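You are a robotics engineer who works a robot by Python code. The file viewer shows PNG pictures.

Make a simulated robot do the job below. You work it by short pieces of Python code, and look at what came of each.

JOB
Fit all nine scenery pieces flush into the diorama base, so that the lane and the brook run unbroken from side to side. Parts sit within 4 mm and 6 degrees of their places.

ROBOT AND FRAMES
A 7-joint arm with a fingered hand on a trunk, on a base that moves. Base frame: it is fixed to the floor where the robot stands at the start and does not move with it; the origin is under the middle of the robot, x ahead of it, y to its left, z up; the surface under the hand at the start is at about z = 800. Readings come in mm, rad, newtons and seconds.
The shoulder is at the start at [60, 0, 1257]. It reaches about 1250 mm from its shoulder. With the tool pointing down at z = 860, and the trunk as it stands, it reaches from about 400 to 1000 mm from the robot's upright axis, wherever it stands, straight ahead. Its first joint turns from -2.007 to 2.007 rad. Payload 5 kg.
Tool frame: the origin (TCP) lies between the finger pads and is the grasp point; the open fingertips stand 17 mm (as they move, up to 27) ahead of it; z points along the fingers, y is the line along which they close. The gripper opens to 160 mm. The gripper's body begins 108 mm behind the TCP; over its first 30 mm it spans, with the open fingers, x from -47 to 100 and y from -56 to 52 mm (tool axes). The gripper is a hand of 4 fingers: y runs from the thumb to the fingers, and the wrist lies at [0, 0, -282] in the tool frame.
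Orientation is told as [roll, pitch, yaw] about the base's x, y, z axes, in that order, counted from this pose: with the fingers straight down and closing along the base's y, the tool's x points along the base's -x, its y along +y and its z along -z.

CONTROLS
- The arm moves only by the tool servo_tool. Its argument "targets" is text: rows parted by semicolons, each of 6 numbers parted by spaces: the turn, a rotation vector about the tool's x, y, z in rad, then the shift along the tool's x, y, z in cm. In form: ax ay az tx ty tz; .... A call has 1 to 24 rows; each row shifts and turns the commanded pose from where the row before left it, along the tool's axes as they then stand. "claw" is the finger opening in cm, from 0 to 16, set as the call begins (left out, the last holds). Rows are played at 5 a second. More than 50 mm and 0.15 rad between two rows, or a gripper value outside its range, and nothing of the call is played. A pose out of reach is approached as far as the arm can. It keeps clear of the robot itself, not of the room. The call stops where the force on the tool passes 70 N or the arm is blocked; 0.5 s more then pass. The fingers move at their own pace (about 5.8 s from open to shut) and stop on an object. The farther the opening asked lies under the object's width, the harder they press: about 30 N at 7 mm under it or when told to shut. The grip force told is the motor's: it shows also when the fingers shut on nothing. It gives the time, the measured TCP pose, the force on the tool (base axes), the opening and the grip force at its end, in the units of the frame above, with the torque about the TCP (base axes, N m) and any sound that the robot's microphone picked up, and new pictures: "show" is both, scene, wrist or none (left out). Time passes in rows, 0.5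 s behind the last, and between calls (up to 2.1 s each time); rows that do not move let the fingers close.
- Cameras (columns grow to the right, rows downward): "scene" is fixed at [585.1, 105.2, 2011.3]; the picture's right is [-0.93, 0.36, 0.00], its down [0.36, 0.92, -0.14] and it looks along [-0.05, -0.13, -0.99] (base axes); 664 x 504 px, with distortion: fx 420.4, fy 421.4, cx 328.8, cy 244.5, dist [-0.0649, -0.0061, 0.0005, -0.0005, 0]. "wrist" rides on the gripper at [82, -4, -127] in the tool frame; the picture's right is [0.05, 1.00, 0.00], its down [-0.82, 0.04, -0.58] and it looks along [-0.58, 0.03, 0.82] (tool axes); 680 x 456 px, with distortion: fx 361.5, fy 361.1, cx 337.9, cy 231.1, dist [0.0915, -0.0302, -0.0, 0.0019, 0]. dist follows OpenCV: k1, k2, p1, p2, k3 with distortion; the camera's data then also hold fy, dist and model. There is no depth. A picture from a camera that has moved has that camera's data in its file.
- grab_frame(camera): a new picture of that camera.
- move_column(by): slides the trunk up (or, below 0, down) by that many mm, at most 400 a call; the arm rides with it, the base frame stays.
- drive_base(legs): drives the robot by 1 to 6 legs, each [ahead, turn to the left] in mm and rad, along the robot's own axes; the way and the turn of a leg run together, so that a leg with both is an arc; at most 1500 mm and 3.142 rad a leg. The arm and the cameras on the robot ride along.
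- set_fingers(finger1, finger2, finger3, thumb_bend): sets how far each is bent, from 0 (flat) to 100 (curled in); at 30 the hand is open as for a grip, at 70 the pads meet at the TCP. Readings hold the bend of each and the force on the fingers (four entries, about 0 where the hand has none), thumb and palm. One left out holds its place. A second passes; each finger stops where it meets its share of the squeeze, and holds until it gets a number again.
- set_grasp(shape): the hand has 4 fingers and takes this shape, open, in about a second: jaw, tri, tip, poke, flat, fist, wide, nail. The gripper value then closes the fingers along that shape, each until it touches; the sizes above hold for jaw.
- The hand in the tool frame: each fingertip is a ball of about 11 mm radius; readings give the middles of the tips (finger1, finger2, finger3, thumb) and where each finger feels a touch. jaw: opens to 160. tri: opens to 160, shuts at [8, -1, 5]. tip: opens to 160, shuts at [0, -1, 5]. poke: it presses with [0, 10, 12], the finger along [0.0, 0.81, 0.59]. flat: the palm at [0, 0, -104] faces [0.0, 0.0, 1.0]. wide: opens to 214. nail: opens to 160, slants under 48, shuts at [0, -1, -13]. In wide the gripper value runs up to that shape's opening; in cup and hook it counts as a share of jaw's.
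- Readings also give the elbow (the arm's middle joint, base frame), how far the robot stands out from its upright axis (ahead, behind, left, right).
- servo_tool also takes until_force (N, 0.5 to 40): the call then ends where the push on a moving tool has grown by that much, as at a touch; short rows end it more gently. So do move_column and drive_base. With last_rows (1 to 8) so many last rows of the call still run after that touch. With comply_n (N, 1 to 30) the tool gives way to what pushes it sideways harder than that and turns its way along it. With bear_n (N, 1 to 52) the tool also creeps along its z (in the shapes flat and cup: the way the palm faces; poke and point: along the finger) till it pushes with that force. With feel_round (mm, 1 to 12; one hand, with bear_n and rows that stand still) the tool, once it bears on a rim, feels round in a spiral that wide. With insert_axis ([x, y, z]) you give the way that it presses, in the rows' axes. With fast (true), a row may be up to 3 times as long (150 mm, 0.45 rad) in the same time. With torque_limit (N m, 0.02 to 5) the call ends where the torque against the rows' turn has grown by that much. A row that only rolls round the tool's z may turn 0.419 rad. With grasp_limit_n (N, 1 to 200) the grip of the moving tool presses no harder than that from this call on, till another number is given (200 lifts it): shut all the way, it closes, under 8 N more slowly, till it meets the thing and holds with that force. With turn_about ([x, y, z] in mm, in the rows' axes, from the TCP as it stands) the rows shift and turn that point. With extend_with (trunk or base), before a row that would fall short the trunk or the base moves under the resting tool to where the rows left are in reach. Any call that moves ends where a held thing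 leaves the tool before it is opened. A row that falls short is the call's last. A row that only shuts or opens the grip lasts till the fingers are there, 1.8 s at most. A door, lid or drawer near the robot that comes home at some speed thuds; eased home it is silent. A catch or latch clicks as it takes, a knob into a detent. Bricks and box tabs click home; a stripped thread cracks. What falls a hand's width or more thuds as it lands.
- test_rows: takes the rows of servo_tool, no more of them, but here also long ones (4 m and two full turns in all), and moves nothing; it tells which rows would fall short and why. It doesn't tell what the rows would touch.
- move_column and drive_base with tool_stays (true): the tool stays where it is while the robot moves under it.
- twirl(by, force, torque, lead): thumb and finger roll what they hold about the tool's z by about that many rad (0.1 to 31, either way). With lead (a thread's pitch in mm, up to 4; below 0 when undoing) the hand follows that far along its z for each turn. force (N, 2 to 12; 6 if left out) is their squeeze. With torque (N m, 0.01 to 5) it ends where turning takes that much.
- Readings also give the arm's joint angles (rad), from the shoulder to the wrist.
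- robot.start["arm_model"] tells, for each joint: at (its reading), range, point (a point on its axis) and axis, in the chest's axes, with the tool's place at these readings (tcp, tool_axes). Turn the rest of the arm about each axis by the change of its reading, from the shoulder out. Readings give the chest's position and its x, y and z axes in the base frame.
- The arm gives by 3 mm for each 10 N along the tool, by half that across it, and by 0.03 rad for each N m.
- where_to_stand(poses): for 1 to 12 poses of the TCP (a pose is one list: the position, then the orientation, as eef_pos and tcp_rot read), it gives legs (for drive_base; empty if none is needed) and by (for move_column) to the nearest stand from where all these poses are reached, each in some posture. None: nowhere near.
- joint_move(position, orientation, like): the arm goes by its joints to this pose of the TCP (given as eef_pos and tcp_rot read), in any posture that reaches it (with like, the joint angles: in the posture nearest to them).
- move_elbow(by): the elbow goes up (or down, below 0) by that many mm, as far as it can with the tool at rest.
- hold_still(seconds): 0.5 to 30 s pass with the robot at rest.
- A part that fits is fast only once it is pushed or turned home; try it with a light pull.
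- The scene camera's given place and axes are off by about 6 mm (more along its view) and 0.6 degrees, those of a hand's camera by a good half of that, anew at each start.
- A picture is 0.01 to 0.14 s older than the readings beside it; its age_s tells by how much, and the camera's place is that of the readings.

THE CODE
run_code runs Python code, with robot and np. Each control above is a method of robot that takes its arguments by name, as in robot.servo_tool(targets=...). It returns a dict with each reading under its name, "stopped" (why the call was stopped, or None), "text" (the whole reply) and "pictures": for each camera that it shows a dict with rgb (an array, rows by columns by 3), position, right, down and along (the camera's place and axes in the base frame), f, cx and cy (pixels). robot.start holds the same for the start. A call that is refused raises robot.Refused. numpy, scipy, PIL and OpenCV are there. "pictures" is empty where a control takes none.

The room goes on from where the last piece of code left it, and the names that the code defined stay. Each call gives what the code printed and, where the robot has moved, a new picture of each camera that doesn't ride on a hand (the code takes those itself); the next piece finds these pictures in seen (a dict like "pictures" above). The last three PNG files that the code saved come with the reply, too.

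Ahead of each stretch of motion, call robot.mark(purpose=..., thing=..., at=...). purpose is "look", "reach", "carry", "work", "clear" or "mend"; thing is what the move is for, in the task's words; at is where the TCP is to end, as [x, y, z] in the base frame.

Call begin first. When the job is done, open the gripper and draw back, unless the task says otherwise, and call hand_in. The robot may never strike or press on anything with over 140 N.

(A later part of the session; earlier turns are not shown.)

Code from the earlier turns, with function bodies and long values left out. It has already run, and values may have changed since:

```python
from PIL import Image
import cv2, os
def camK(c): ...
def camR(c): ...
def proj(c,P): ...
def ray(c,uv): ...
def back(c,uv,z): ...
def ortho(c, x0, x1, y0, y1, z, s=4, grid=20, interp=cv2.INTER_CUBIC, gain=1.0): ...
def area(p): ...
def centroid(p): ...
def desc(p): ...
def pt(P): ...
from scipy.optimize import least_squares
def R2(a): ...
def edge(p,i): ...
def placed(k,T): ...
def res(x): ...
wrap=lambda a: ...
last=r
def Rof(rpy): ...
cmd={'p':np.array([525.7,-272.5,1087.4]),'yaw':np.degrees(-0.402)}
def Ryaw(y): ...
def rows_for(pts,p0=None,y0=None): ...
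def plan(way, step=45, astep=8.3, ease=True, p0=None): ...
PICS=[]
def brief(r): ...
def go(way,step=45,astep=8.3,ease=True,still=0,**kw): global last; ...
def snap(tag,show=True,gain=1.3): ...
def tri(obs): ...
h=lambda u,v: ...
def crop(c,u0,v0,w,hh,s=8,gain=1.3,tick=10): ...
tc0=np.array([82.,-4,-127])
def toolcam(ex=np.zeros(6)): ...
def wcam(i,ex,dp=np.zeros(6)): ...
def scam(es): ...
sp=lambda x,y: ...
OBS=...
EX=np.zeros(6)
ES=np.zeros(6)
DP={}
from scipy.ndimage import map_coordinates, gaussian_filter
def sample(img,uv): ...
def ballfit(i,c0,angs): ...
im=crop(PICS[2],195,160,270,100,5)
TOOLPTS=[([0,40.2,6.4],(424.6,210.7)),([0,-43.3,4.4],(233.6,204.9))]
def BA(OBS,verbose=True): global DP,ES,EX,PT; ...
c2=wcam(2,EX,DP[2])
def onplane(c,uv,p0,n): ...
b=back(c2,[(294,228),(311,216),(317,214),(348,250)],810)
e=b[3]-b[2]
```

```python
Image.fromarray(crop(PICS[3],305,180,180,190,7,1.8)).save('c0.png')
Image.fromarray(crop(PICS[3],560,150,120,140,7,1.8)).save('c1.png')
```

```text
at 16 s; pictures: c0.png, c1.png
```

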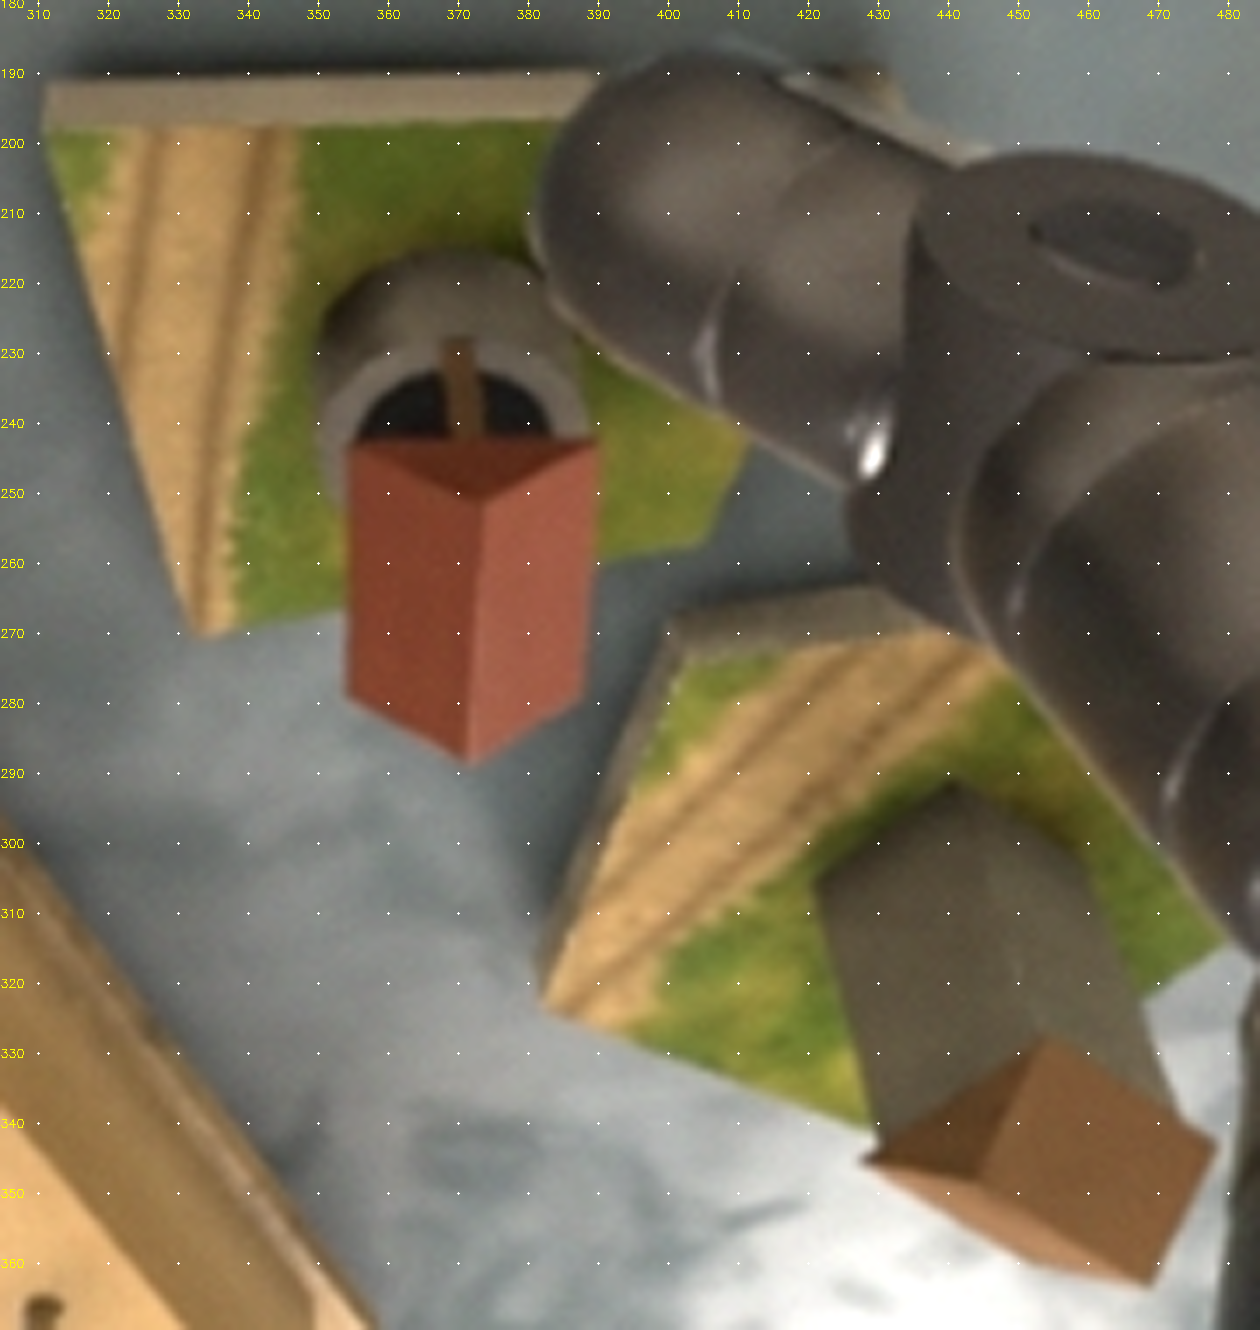

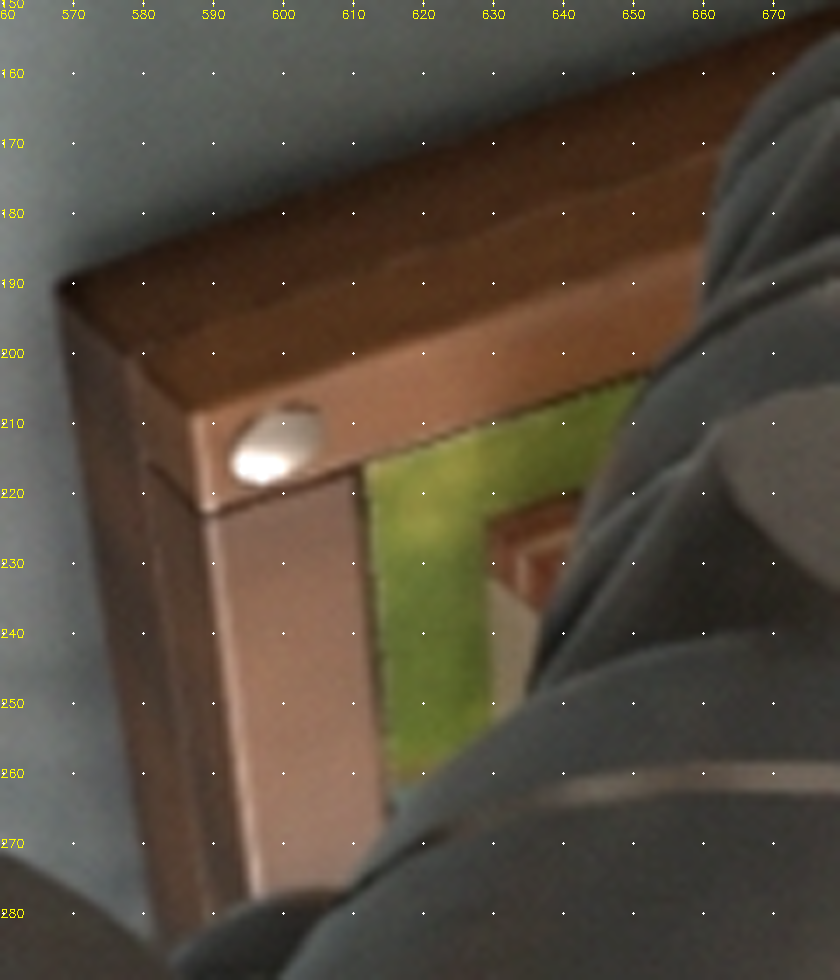

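```python
def add(i,d):
    for k,uv in d.items(): OBS[k]=[o for o in OBS.get(k,[]) if o[0]!=i]+[(i,uv)]
add(3,{'hole1':h(1005,208),'hole2':h(928,77),'wv3':(310.7,198),'wv0':(332.3,270.7),'wv1':(404.7,257.7),
 'roofa':(390.3,242.2),'roofb':(387.6,279),'roofd':(354,279),'ridge1':(373.6,251.5),'ridge2':(371.3,289),
 'hv3':(402.5,274),'hv4':(382.7,324.5),'hridge':(443.8,348.5),'scr0':(599,213.2)})
OBS['hridge2']=[(3,(469,363.6)),(2,(186,169))]
OBS['heave1']=[(3,(427,345.3)),(2,(183.5,134))]
OBS['heave2']=[(3,(453.3,327.5)),(2,(212.5,147.3))]
OBS['heave3']=[(3,(478.7,343)),(2,(204,171))]
OBS['traybot0']=[(3,(567.3,190.5)),(2,(321.3,180.3))]
OBS['trayin0']=[(3,(611.3,216.2)),(2,(318.5,203.3))]
x,e,pts=ballfit(3,h(515,405),np.arange(-90,50,5)); print(x,e)
TOOLPTS.append(([0,-33.7,4.6],tuple(x[:2])))
BA(OBS)
c3=wcam(3,EX,DP[3]); zt=np.mean([PT[k][2] for k in ('wv0','wv1','wv2','wv3')]); print('zt',zt)
def height(c,uv_base,uv_top,z):
    b=back(c,[uv_base],z)[0]; n=np.r_[(b-c['position'])[:2],0]; return b,onplane(c,[uv_top],b,n)[0]
print('thick',height(c3,(340,197.4),(340,190.8),zt))
print('cyl',height(c3,(369.5,214.5),(370,227.7),zt))
print(back(c3,[(349.8,243),(389,241),(370,227.7)],zt+16))
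```

```text
[255.62861043 206.41446806   0.07779132] 0.2864301022278571
rms px 2.8014168307429155 tips [17.7 -2.7 -3.7 -0.1] EX [-13.8074  -3.2412   6.4233  -0.051   -0.0141  -0.0201] sd [1.2175 1.0713 1.6584 0.0044 0.0057 0.0064] ES [-7.8549 -2.8431 -6.2225  0.0053 -0.0126 -0.0182]
hole1 [ 513.7 -270.3  783.8] [1.1 0.9 2.8]
hole2 [ 555.2 -286.   777.8] [1.1 0.8 3.1]
wv2 [ 546.9 -228.4  832.1] [0.8 0.7 2.9]
wv1 [ 530.7 -183.6  840.5] [0.9 0.8 2.3]
wv0 [ 562.6 -150.5  839.4] [1.2 1.7 2.7]
wv3 [ 597.1 -195.3  854.5] [0.8 0.9 2.3]
roofa [ 562.2 -204.9  876.1] [0.8 0.7 1.9]
roofb [ 548.6 -183.7  871.2] [0.8 0.7 1.9]
roofd [ 564.1 -173.2  869.8] [0.9 0.8 1.9]
ridge1 [ 569.5 -201.   883.9] [0.8 0.8 1.8]
ridge2 [ 556.7 -178.5  877.9] [0.9 0.8 1.8]
scr0 [ 405.9 -251.   784.3] [2.3 1.7 3.2]
scr1 [ 242.4 -470.2  787.1] [4.8 4.9 6.2]
scr2 [  78.4 -352.7  771.7] [5.7 5.2 6.1]
hv4 [464.5 -81.6 778. ] [1.9 1.9 3.3]
hv3 [ 480.2 -137.6  776.5] [1.9 1.8 3.4]
hv2 [ 433.9 -174.1  776.7] [2.4 1.5 5.6]
hv0 [408.7 -80.6 774.9] [2.4 2.2 4.3]
hridge [ 449.6 -127.5  829.9] [2.2 1.6 2.6]
ruintop [ 363.6 -267.7  841.8] [3.  2.1 4.6]
hridge2 [ 421.8 -122.   827.8] [2.5 1.9 2.9]
heave1 [ 450.1 -115.5  818.7] [2.5 1.7 3. ]
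heave2 [ 446.3 -140.2  818.8] [3.4 1.7 3.2]
heave3 [ 418.8 -134.6  816.7] [2.5 1.9 3. ]
traybot0 [ 411.2 -250.5  753.3] [2.5 1.6 3.8]
trayin0 [ 396.8 -253.5  784.1] [2.9 1.8 3.5]
zt 841.6215780304366
thick (array([ 581.72463133, -197.06321676,  841.62157803]), array([ 581.57423962, -197.16506588,  834.22051598]))
cyl (array([ 563.38784786, -196.34952471,  841.62157803]), array([ 564.07199146, -195.71243102,  854.16306473]))
[[ 569.15794022 -184.94019225  857.62157803]
 [ 553.25544405 -195.66891298  857.62157803]
 [ 565.57006498 -197.35286595  857.62157803]]
at 16 s; pictures: none, as the robot has not moved
```

```python
EX=np.array([1.2508,1.1336,-3.6419,-0.0033,-0.0031,-0.0025]); ES=np.array([-2.9354,0.5227,-2.9174,-0.0011,-0.0045,-0.0016])
for k,o in OBS.items():
    o3=[uv for i,uv in o if i==3]; oo=[(scam(ES) if i=='s' else wcam(i,EX),uv) for i,uv in o if i!=3]
    if o3 and len(oo)>1:
        P=tri(oo)[0]; print(k,P.round(1),proj(wcam(3,EX),P[None])[0].round(1),o3[0],back(wcam(3,EX),o3,P[2])[0].round(1))
print(PICS[3]['position'],wcam(3,EX)['position'],PICS[3]['age_s'])
c=snap('above well again')
```

```text
hole1 [ 517.7 -272.   802.8] [497.8 103.9] (502.25, 103.75) [ 515.6 -273.2  802.8]
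hole2 [ 557.5 -287.1  803.8] [459.5  40.1] (463.75, 38.25) [ 556.1 -288.7  803.8]
wv1 [ 540.7 -177.9  806.6] [375.1 216.1] (404.7, 257.7) [ 502.3 -156.6  806.6]
wv0 [ 578.5 -137.2  804.9] [300.2 236.1] (332.3, 270.7) [ 543.  -118.7  804.9]
wv3 [ 624.1 -184.2  806.1] [263.5 154.3] (310.7, 198) [ 585.6 -169.9  806.1]
roofa [ 576.9 -200.8  840. ] [345.3 192.4] (390.3, 242.2) [ 536.6 -183.3  840. ]
roofb [ 560.4 -176.2  840.2] [349.9 235.8] (387.6, 279) [ 522.  -157.2  840.2]
roofd [ 578.  -164.1  838.9] [314.6 237.9] (354, 279) [ 540.6 -146.   838.9]
ridge1 [ 585.9 -195.   848. ] [325.5 201.3] (373.6, 251.5) [ 545.6 -177.7  848. ]
ridge2 [ 569.4 -170.   847.8] [331.5 245.4] (371.3, 289) [ 531.1 -150.7  847.8]
scr0 [ 430.5 -248.3  821.4] [593.6 214. ] (599, 213.2) [ 428.2 -250.1  821.4]
hv4 [479.4 -84.8 804.9] [380.  323.1] (382.7, 324.5) [476.4 -84.4 804.9]
hv3 [ 494.2 -140.   799.3] [400.  269.9] (402.5, 274) [ 490.1 -137.3  799.3]
hridge [ 464.7 -130.6  854.4] [440.3 347.7] (443.8, 348.5) [ 462.1 -131.   854.4]
[ 626.5 -283.7 1011.3] [ 625.99843182 -285.29379156 1014.33443502] 0.047
pic 4 above well again
at 16 s; pictures: w4.png
```

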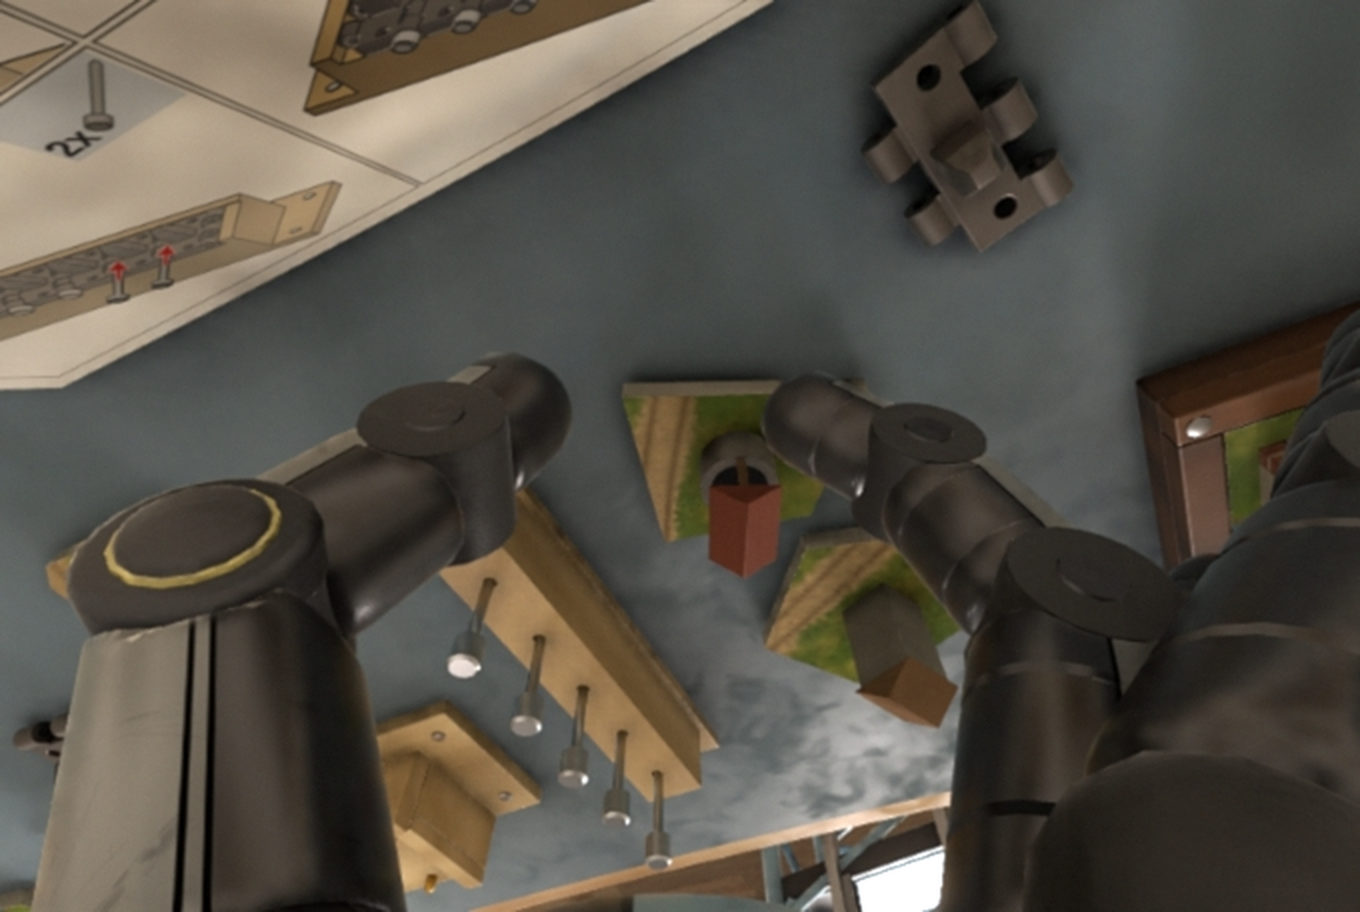

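```python
WK=['wv0','wv1','wv2','wv3','roofa','roofb','roofd','ridge1','ridge2']
well3={k:uv for k in WK for i,uv in OBS[k] if i==3}
for k in WK: OBS[k]=[o for o in OBS[k] if o[0]!=3]
TOOLPTS.pop()
BA(OBS)
c3=wcam(3,EX,DP[3]); cw=np.mean([PT[k] for k in ('ridge1','ridge2')],0)
def f(x):
    P=np.array([PT[k] for k in well3]); P[:,:2]=(P[:,:2]-cw[:2])@R2(x[0]).T+x[1:3]; P[:,2]+=x[3]
    return np.r_[(proj(c3,P)-np.array(list(well3.values()))).ravel(),x[3]]
s=least_squares(f,[0,540,-165,0]); print(np.degrees(s.x[0]),s.x[1:],s.fun.round(1))
zt=np.mean([PT[k][2] for k in ('wv0','wv1','wv2','wv3','hv3','hv4')]); print('zt',zt)
print('thick',height(c3,(340,197.4),(340,190.8),zt))
print('cyl',height(c3,(369.5,214.5),(370,227.7),zt))
print(back(c3,[(349.8,243),(389,241),(370,227.7)],zt+16))
print('house wall',height(c3,(420.7,306),(430,342),zt),back(c3,[(420.7,306),(440.5,291.5),(459,303)],zt))
```

```text
rms px 0.5172006746521634 tips [ 0.4 -0.3 -0.6 -0. ] EX [ 0.759   1.0808 -2.7852 -0.0023 -0.0031 -0.003 ] sd [0.7191 0.6365 0.7877 0.0024 0.003  0.0038] ES [-3.29   -1.6068 -6.9035 -0.0016 -0.0036 -0.0045]
hole1 [ 518.  -272.3  806.6] [0.5 0.4 1.8]
hole2 [ 557.4 -287.5  807. ] [0.4 0.4 2. ]
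wv2 [ 557.9 -229.1  811.2] [0.4 0.4 2.4]
wv1 [ 540.7 -178.9  809.7] [0.6 0.6 2.4]
wv0 [ 578.2 -138.5  808.1] [1.6 1.7 5.2]
wv3 [ 623.5 -185.   808.9] [2.2 1.3 5.7]
roofa [ 576.6 -201.6  842.7] [0.4 0.5 2.1]
roofb [ 560.2 -177.3  842.9] [0.5 0.6 2. ]
roofd [ 577.7 -165.2  841.6] [0.5 0.6 2.1]
ridge1 [ 585.5 -195.8  850.8] [0.4 0.5 2. ]
ridge2 [ 569.2 -171.1  850.4] [0.5 0.6 2. ]
scr0 [ 430.6 -249.4  823. ] [1.2 0.7 1.8]
scr1 [ 268.5 -470.6  820.4] [3.4 3.  3.9]
scr2 [ 112.3 -356.   819.4] [4.  2.5 3.6]
hv4 [479.7 -87.5 808.5] [1.1 1.1 2. ]
hv3 [ 496.  -142.6  807.6] [0.9 0.8 1.9]
hv2 [ 452.6 -176.8  808.5] [1.7 0.8 3.8]
hv0 [425.9 -87.1 807.4] [1.7 1.3 3. ]
hridge [ 464.9 -132.3  856.2] [1.  0.8 1.5]
ruintop [ 383.  -270.2  864.9] [2.3 1.2 3.2]
hridge2 [ 439.7 -127.3  856.1] [1.2 0.9 1.7]
heave1 [ 467.1 -120.2  846.4] [1.1 0.9 1.7]
heave2 [ 462.8 -144.5  846.5] [1.1 0.8 1.7]
heave3 [ 437.3 -139.8  846.3] [1.2 0.9 1.7]
traybot0 [ 438.2 -248.4  799.5] [1.5 0.7 2.3]
trayin0 [ 423.  -251.2  823.2] [1.4 0.7 1.9]
-4.608185406403593 [ 540.40053894 -165.79533423   -0.04160982] [-0.1 -0.4  0.7 -0.3  0.1 -0.3 -0.2  0.7 -0.   0.6  0.1  0.1 -0.4  0.  -0.  -0.5 -0. ]
zt 808.9924734908791
thick (array([ 569.66674747, -180.22579842,  808.99247349]), array([ 569.63724697, -180.24176087,  800.2280885 ]))
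cyl (array([ 545.96069076, -177.79123695,  808.99247349]), array([ 546.56938332, -177.33403131,  824.31447979]))
[[ 552.26739823 -161.04292539  824.99247349]
 [ 530.55358082 -174.38903473  824.99247349]
 [ 546.85447474 -177.71813073  824.99247349]]
house wall (array([ 464.87955546, -121.40407903,  808.99247349]), array([ 464.85808982, -121.42530306,  843.53969503])) [[ 464.87955546 -121.40407903  808.99247349]
 [ 460.86728762 -142.00123397  808.99247349]
 [ 440.53038062 -138.62860533  808.99247349]]
at 16 s; pictures: none, as the robot has not moved
```

```python
robot.mark(purpose='reach',thing='scenery piece with the well',at=[540.5,-165.9,827])
go([[540.6,-165.6,876,-249.5],[540.6,-165.6,827.4,-249.5]],step=22)
print(last['fingertips'])
c=snap('at well')
```

```text
t 17.6 pos [540.3, -165.8, 828.7] rot [  0.     0.   110.64] F [-0.9, 0.1, 3.9] w 42.5 ff 0.0 [0.0, 4.1, 0.0, 0.0, 0.0, 0.0] stop None | cmd [ 540.6 -165.6  827.4] -249.5
[[30.3, 124.1, -15.1], [-1.0, 30.9, 5.7], [-29.3, 123.1, -12.5], [-0.1, -33.7, 4.8]]
pic 5 at well
at 18 s; pictures: scene, w5.png
```

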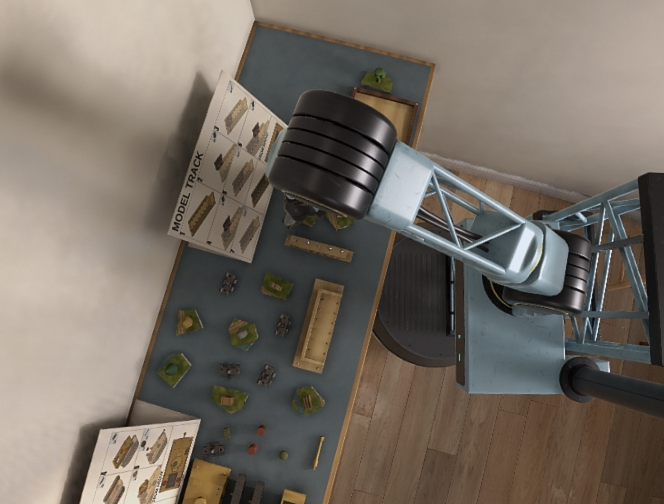

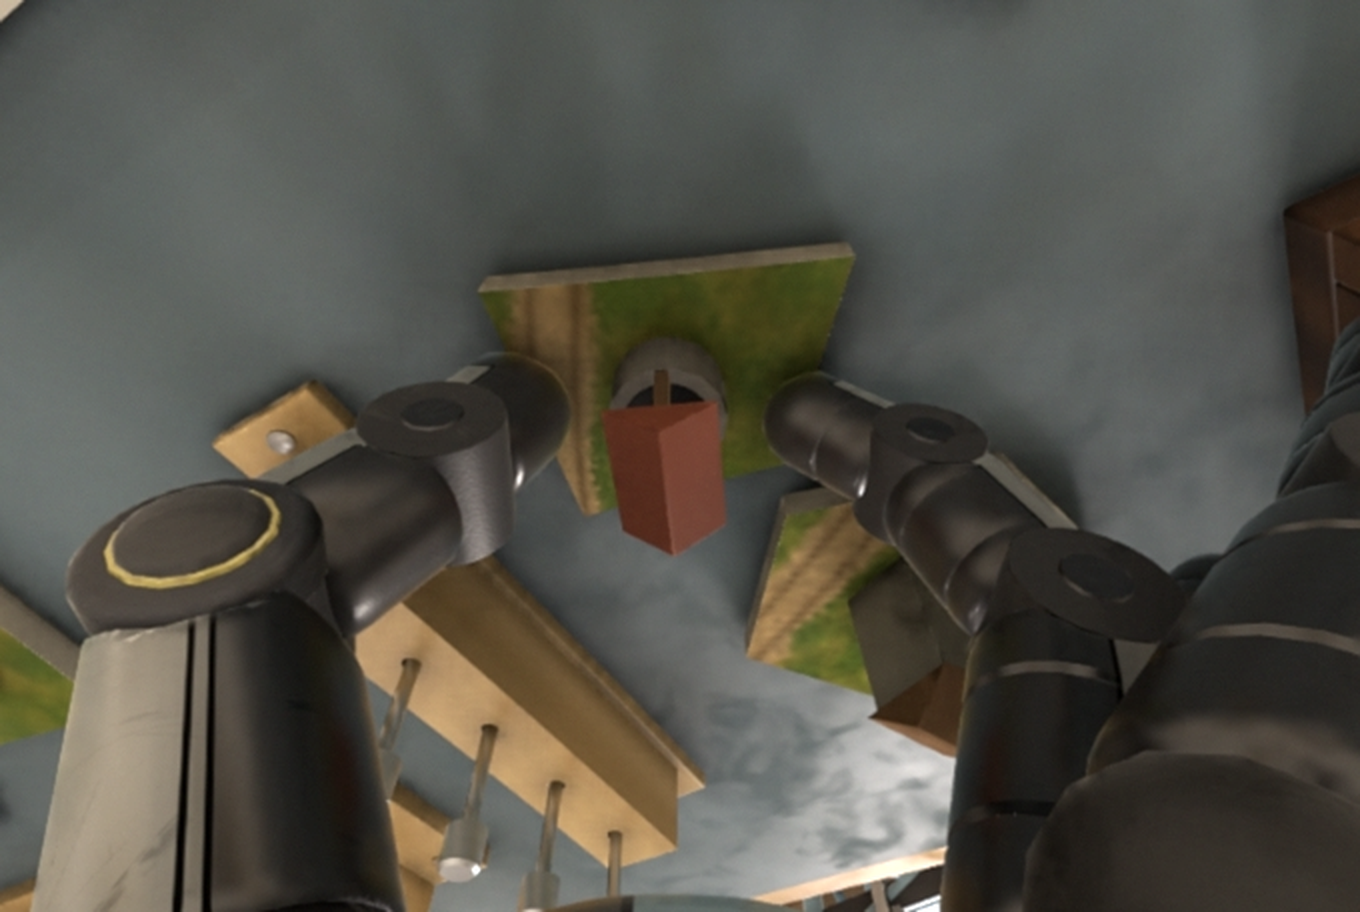

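```python
print(last['text'])
Image.fromarray(crop(PICS[5],230,110,220,230,6,1.8)).save('c0.png')
```

```text
clock: 17.6
eef_pos: [540.3, -165.8, 828.7]
tcp_rot: [0.0, 0.0, 1.931]
force: [-0.9, 0.1, 3.9]
ft_torque: [-0.01, 0.12, 0.0]
grip_width: 42.5
finger_force: 0.0
shape: tip
bend: [2.0, 60.0, 2.0, 60.0]
finger forces: [0.0, 4.1, 0.0, 0.0, 0.0, 0.0]
fingertips: [[30.3, 124.1, -15.1], [-1.0, 30.9, 5.7], [-29.3, 123.1, -12.5], [-0.1, -33.7, 4.8]]
touch: [-, [0.4, 30.2, 17.9], -, -]
joint angles: [0.206, 0.848, -0.225, 2.183, 0.946, 0.208, 1.087]
elbow: [518.9, -41.2, 1556.7]
joints allow a turn about the tool's z of: [2.269, -6.109]
trunk travel left (down, up): [-612.0, 378.0]
robot x, y, heading: [142.7, 216.5, -0.399]
stands out: [603.0, 310.0, 350.0, 350.0]
chest position: [140.5, 218.9, 1257.2]
chest axes: [[0.9203, -0.3913, 0.0], [0.3913, 0.9203, -0.0001], [0.0001, 0.0001, 1.0]]
at 18 s; pictures: c0.png
```

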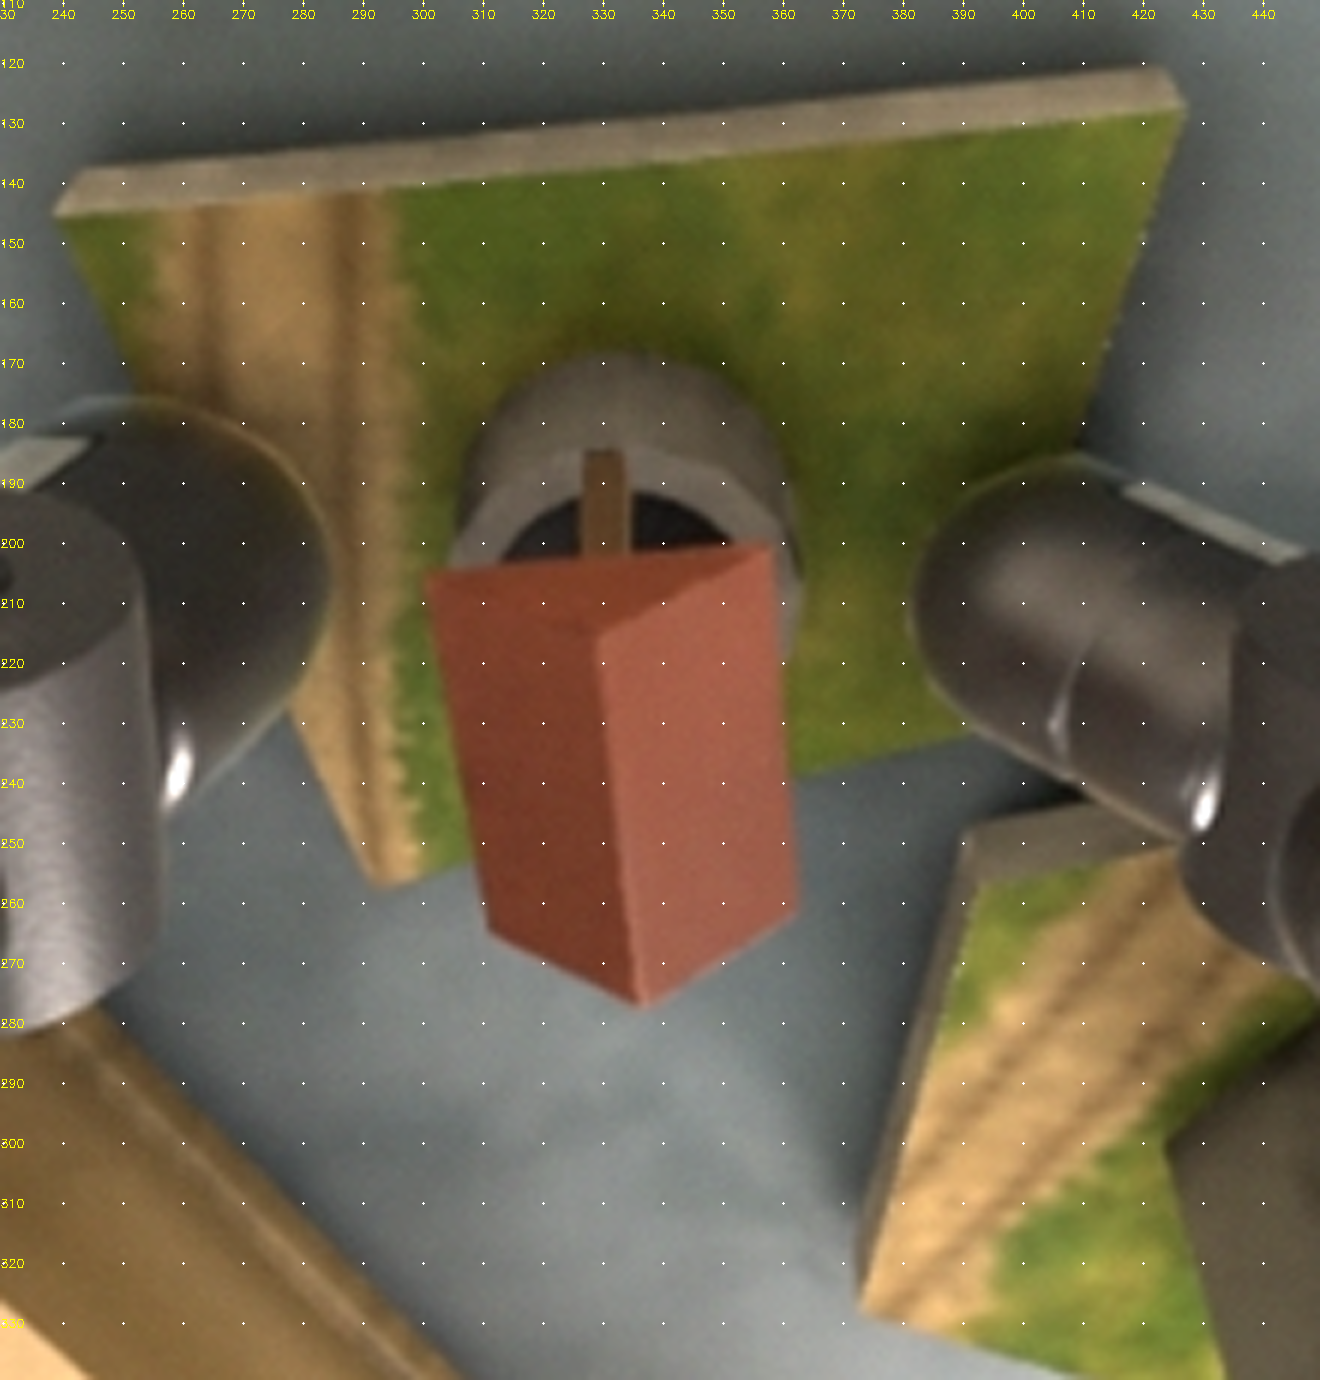

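```python
add(3,{k+'_':v for k,v in well3.items() if k!='wv1'}); add(3,{'roofc_':(353.8,243.2)})
add(5,{'wv3_':(238.3,145.7),'wv0_':(292,258),'roofa_':(358.3,200.5),'roofb_':(363,261.3),'roofd_':(310.8,264.8),'roofc_':(300,204.8),'ridge1_':(329,216),'ridge2_':(336.5,278),
 'hv3':(392.5,257.3),'hv4':(373,328.3),'heave1':h(869,716),'traybot0':h(1283,213)})
BA(OBS)
go([[540.6,-165.6,829.6,-249.5]])
go([[*cmd['p'],cmd['yaw']]],claw=1.2,grasp_limit_n=15,still=2)
print(last['text'])
c=snap('well gripped')
```

```text
rms px 0.47237258866816945 tips [ 0.3 -0.4 -0.5  0.2] EX [ 1.1491  1.0752 -2.8234 -0.0004 -0.0031 -0.0042] sd [0.6246 0.5759 0.7231 0.0022 0.0027 0.0035] ES [-3.1211 -2.1378 -8.2282 -0.0018 -0.0034 -0.0056]
hole1 [ 518.2 -272.1  808.1] [0.5 0.4 1.6]
hole2 [ 557.5 -287.3  808.7] [0.4 0.4 1.7]
wv2 [ 558.  -229.1  812.8] [0.4 0.4 2.1]
wv1 [ 541.  -179.1  811.3] [0.5 0.5 2.1]
wv0 [ 578.3 -138.9  809.9] [1.6 1.7 5.1]
wv3 [ 623.5 -185.2  810.6] [2.2 1.3 5.5]
roofa [ 576.7 -201.7  844.1] [0.4 0.5 1.9]
roofb [ 560.4 -177.4  844.1] [0.5 0.5 1.8]
roofd [ 577.8 -165.5  843. ] [0.5 0.6 1.9]
ridge1 [ 585.6 -195.9  852. ] [0.4 0.5 1.8]
ridge2 [ 569.3 -171.2  851.6] [0.5 0.5 1.8]
scr0 [ 431.2 -249.2  824.5] [1.1 0.6 1.6]
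scr1 [ 269.3 -469.5  822.4] [3.4 2.9 3.8]
scr2 [ 113.8 -355.1  821.4] [4.  2.3 3.4]
hv4 [480.5 -88.  809.8] [0.9 0.9 1.5]
hv3 [ 496.7 -142.9  809.9] [0.8 0.8 1.6]
hv2 [ 453.2 -176.9  810.1] [1.7 0.7 3.6]
hv0 [426.6 -87.5 808.8] [1.7 1.2 2.9]
hridge [ 465.5 -132.6  857.5] [0.9 0.7 1.3]
ruintop [ 383.7 -269.8  866.3] [2.3 1.1 3.1]
hridge2 [ 440.5 -127.6  857.5] [1.1 0.8 1.4]
heave1 [ 467.6 -120.5  847.8] [0.9 0.8 1.2]
heave2 [ 463.5 -144.8  847.9] [1.  0.7 1.4]
heave3 [ 438.1 -140.   847.8] [1.1 0.8 1.4]
traybot0 [ 439.  -248.2  801.9] [1.3 0.6 1.8]
trayin0 [ 423.6 -251.   824.7] [1.4 0.6 1.7]
wv0_ [ 545.6 -122.6  811.5] [0.8 2.  2.6]
wv3_ [ 586.6 -171.9  811.6] [0.5 0.9 1.9]
roofa_ [ 537.9 -183.7  842.6] [0.9 1.2 2.3]
roofb_ [ 523.7 -158.1  842.8] [1.4 2.  2.8]
roofd_ [ 543.3 -149.1  844.2] [0.8 1.7 2.2]
ridge1_ [ 547.3 -178.6  851.5] [0.7 1.2 2. ]
ridge2_ [ 533.2 -152.6  851.4] [1.1 1.8 2.3]
roofc_ [ 557.2 -174.1  843.9] [0.6 1.1 1.9]
t 18.2 pos [540.2, -165.3, 828.7] rot [ -0.11   0.   110.64] F [-0.4, 0.9, -0.7] w 41.4 ff 0.0 [0.1, 0.0, 0.0, 0.0, 0.0, 0.0] stop None | cmd [ 540.6 -165.6  829.6] -249.5
t 19.9 pos [540.3, -165.4, 828.7] rot [ -0.11   0.   110.64] F [-0.5, 0.3, 0.2] w 20.5 ff 15.2 [0.0, 13.3, 0.0, 0.1, 13.7, 0.0] stop None | cmd [ 540.6 -165.6  829.6] -249.5
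clock: 19.9
eef_pos: [540.3, -165.4, 828.7]
tcp_rot: [-0.002, 0.0, 1.931]
force: [-0.5, 0.3, 0.2]
mean force: [-0.06, 0.19, 0.01]
ft_torque: [0.0, 0.02, 0.03]
grip_width: 20.5
finger_force: 15.2
shape: tip
bend: [21.0, 66.0, 16.0, 64.0]
finger forces: [0.0, 13.3, 0.0, 0.1, 13.7, 0.0]
fingertips: [[29.7, 101.8, 1.5], [0.3, 20.3, 6.6], [-29.6, 108.0, -1.8], [0.0, -22.8, 3.6]]
touch: [-, [1.8, 12.0, 6.0], -, [-1.5, -13.9, 3.5]]
joint angles: [0.208, 0.845, -0.223, 2.185, 0.948, 0.208, 1.086]
elbow: [517.8, -43.4, 1555.2]
joints allow a turn about the tool's z of: [2.269, -6.109]
trunk travel left (down, up): [-612.0, 378.0]
robot x, y, heading: [142.7, 216.5, -0.399]
stands out: [603.0, 310.0, 350.0, 350.0]
chest position: [140.5, 218.7, 1257.1]
chest axes: [[0.9203, -0.3913, -0.0001], [0.3913, 0.9203, 0.0], [0.0001, -0.0001, 1.0]]
pic 6 well gripped
at 20 s; pictures: scene, w6.png
```

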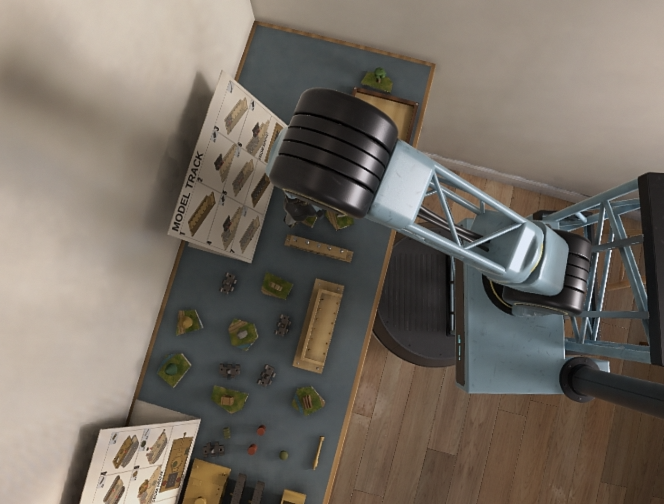

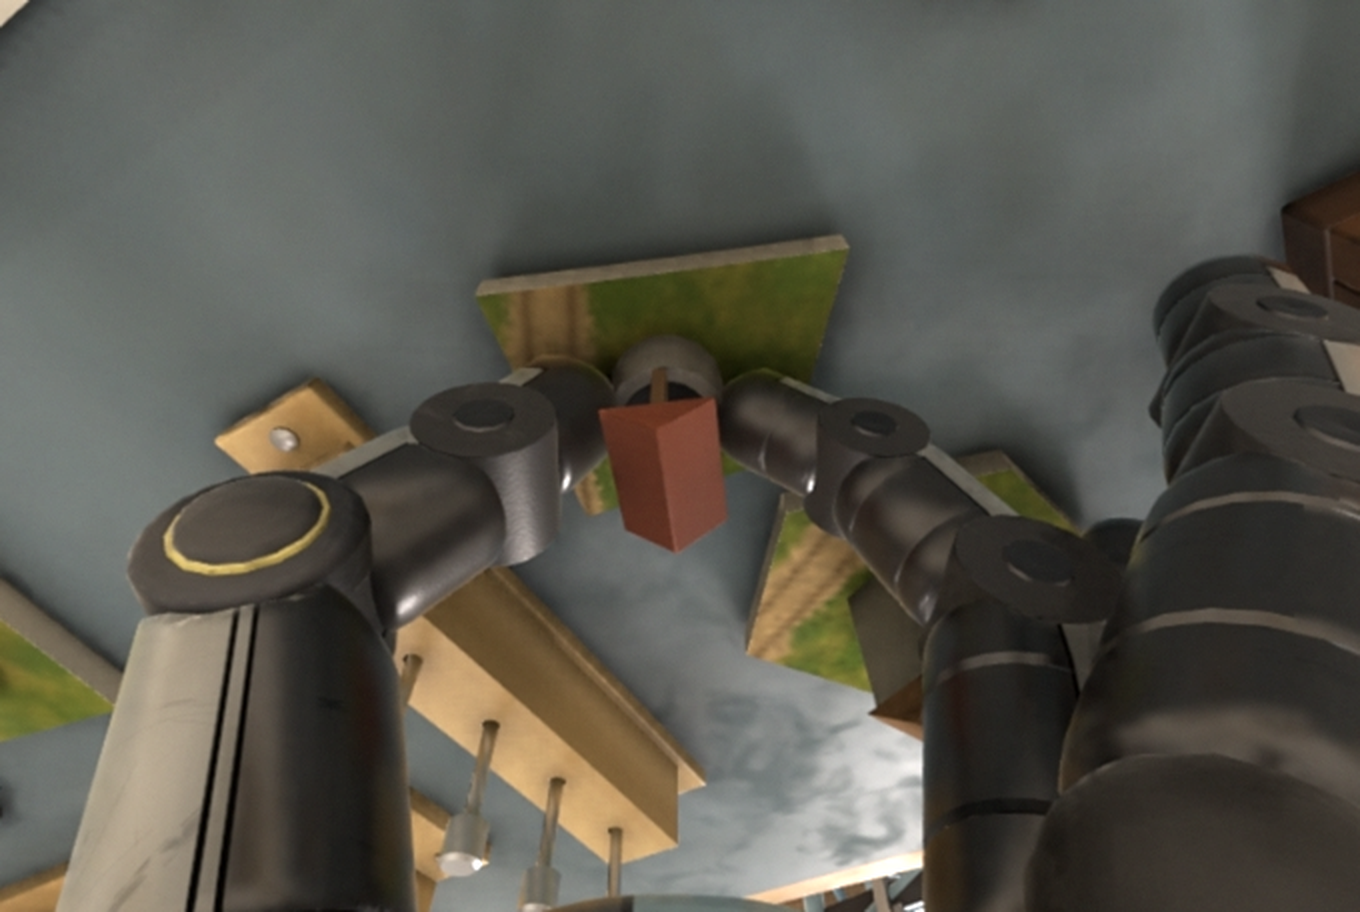

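```python
robot.mark(purpose='carry',thing='scenery piece with the well',at=[331,-220,842])
go([[540.6,-165.6,905,-249.5],[400,-180,925,-160]],step=30)
print(last['text'])
c=snap('carry well')
```

```text
t 23.2 pos [399.9, -181.8, 925.1] rot [   0.06    0.11 -160.2 ] F [0.0, -0.2, -0.5] w 20.6 ff 15.7 [0.1, 13.3, 0.0, 0.0, 13.7, 0.0] stop None | cmd [ 400. -180.  925.] -160.0
clock: 23.2
eef_pos: [399.9, -181.8, 925.1]
tcp_rot: [0.001, 0.002, -2.796]
force: [0.0, -0.2, -0.5]
ft_torque: [-0.03, 0.01, 0.0]
grip_width: 20.6
finger_force: 15.7
shape: tip
bend: [27.0, 66.0, 20.0, 64.0]
finger forces: [0.1, 13.3, 0.0, 0.0, 13.7, 0.0]
fingertips: [[29.1, 95.3, 5.2], [0.3, 20.3, 6.6], [-28.9, 100.7, 2.3], [0.0, -22.8, 3.6]]
touch: [-, [1.2, 11.7, 6.2], -, [-1.4, -14.4, 4.1]]
joint angles: [0.62, 0.571, -0.056, 2.4, 0.173, 0.175, -0.012]
elbow: [352.9, -68.6, 1654.7]
joints allow a turn about the tool's z of: [4.014, -4.363]
trunk travel left (down, up): [-612.0, 378.0]
robot x, y, heading: [142.7, 216.5, -0.399]
stands out: [498.0, 310.0, 350.0, 378.0]
chest position: [140.7, 218.7, 1257.0]
chest axes: [[0.9203, -0.3913, -0.0003], [0.3913, 0.9203, 0.0], [0.0002, -0.0001, 1.0]]
pic 7 carry well
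at 23 s; pictures: scene, w7.png
```

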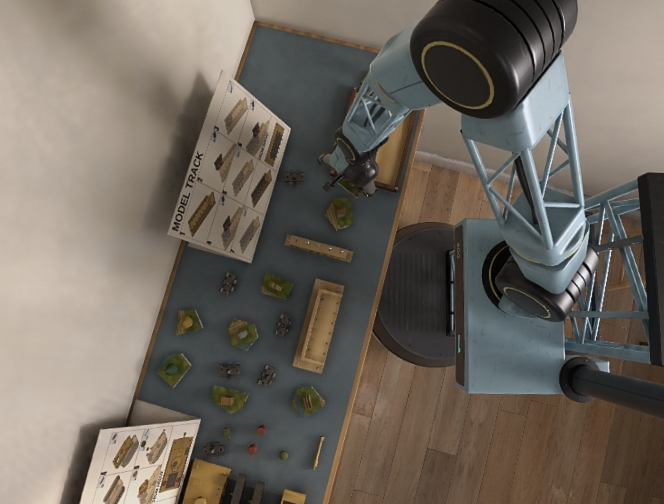

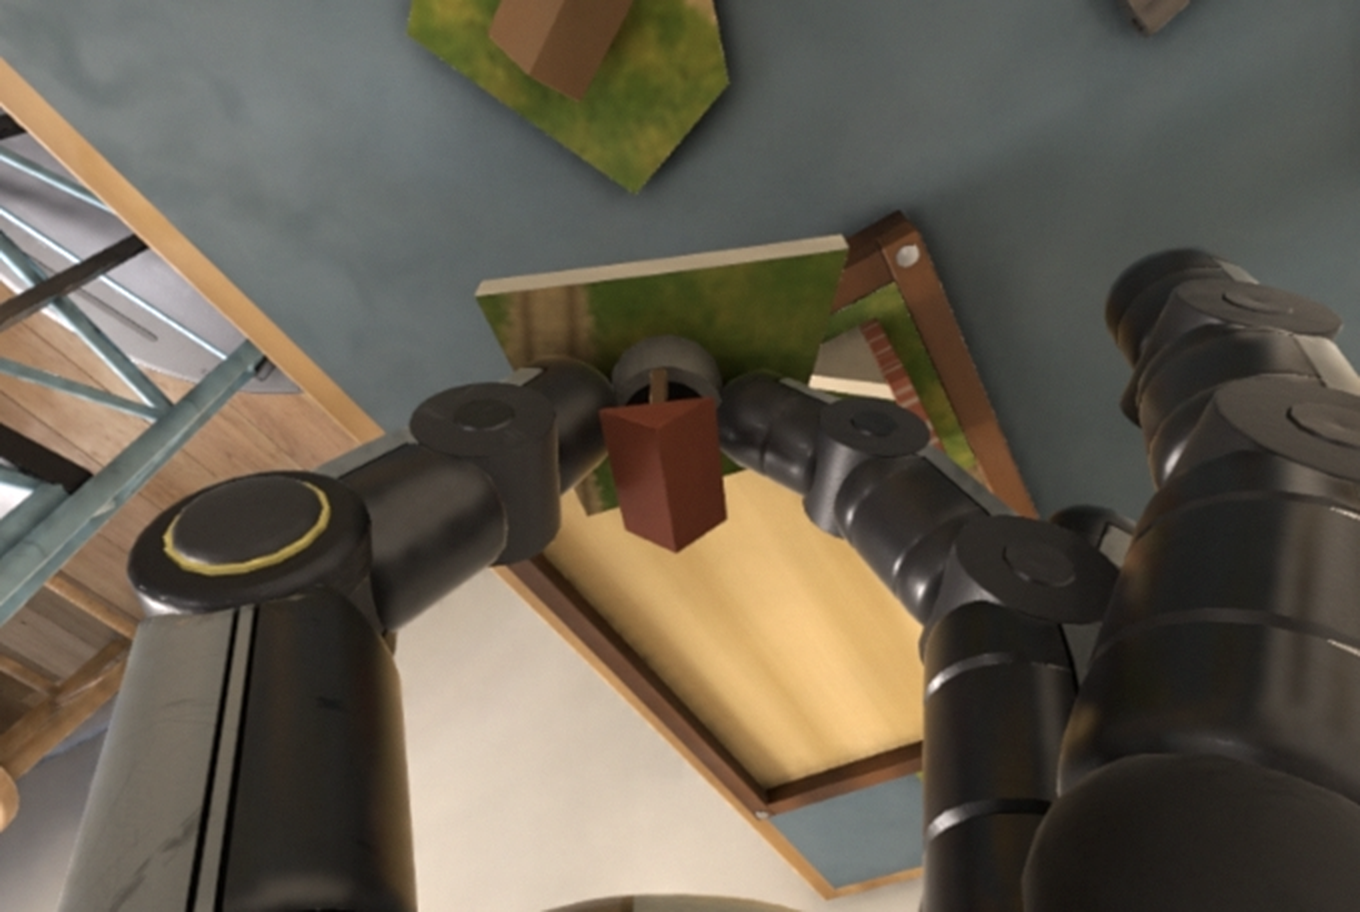

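```python
tcm=toolcam(EX)
def tb(uv,xx):
    d=ray(tcm,[h(*uv)])[0]; return (tcm['position']+d*(xx-tcm['position'][0])/d[0]).round(1)
print('f2 y40',tb((970,433),11),tb((1128,578),12))
print('f2 y31',tb((927,429),11),tb((1097,575),12))
print('f2 y20',tb((872,423),11),tb((1040,562),12))
print('f1 y90',tb((1228,294),41),tb((1318,420),42))
print('f1 y95',tb((1255,300),41),tb((1335,420),42))
print('th y-92',tb((173,405),13),tb((145,548),16))
print('th y-43',tb((387,412),13),tb((145,548),16))
print('th y-33',tb((433,412),13),tb((192,535),16))
print('th y-23',tb((483,414),13),tb((246,525),16))
Image.fromarray(crop(PICS[7],390,95,140,170,7,1.6)).save('c0.png')
Image.fromarray(crop(PICS[2],195,170,260,225,5,1.1)).save('c1.png')
```

```text
f2 y40 [ 11.   56.3 -14.3] [ 12.   64.9 -53.2]
f2 y31 [ 11.   48.6 -13.5] [ 12.   60.8 -52.8]
f2 y20 [ 11.   38.6 -12. ] [ 12.   53.8 -50.6]
f1 y90 [ 41.   85.5 -19. ] [ 42.   70.3 -58.7]
f1 y95 [ 41.   88.2 -21.1] [ 42.   72.2 -58.6]
th y-92 [ 13.  -85.6 -18.9] [ 16. -67. -58.]
th y-43 [ 13.  -50.5 -18.2] [ 16. -67. -58.]
th y-33 [ 13.  -42.7 -17.5] [ 16.  -62.8 -55.3]
th y-23 [ 13.  -33.9 -17.5] [ 16.  -57.2 -53. ]
at 23 s; pictures: c0.png, c1.png
```

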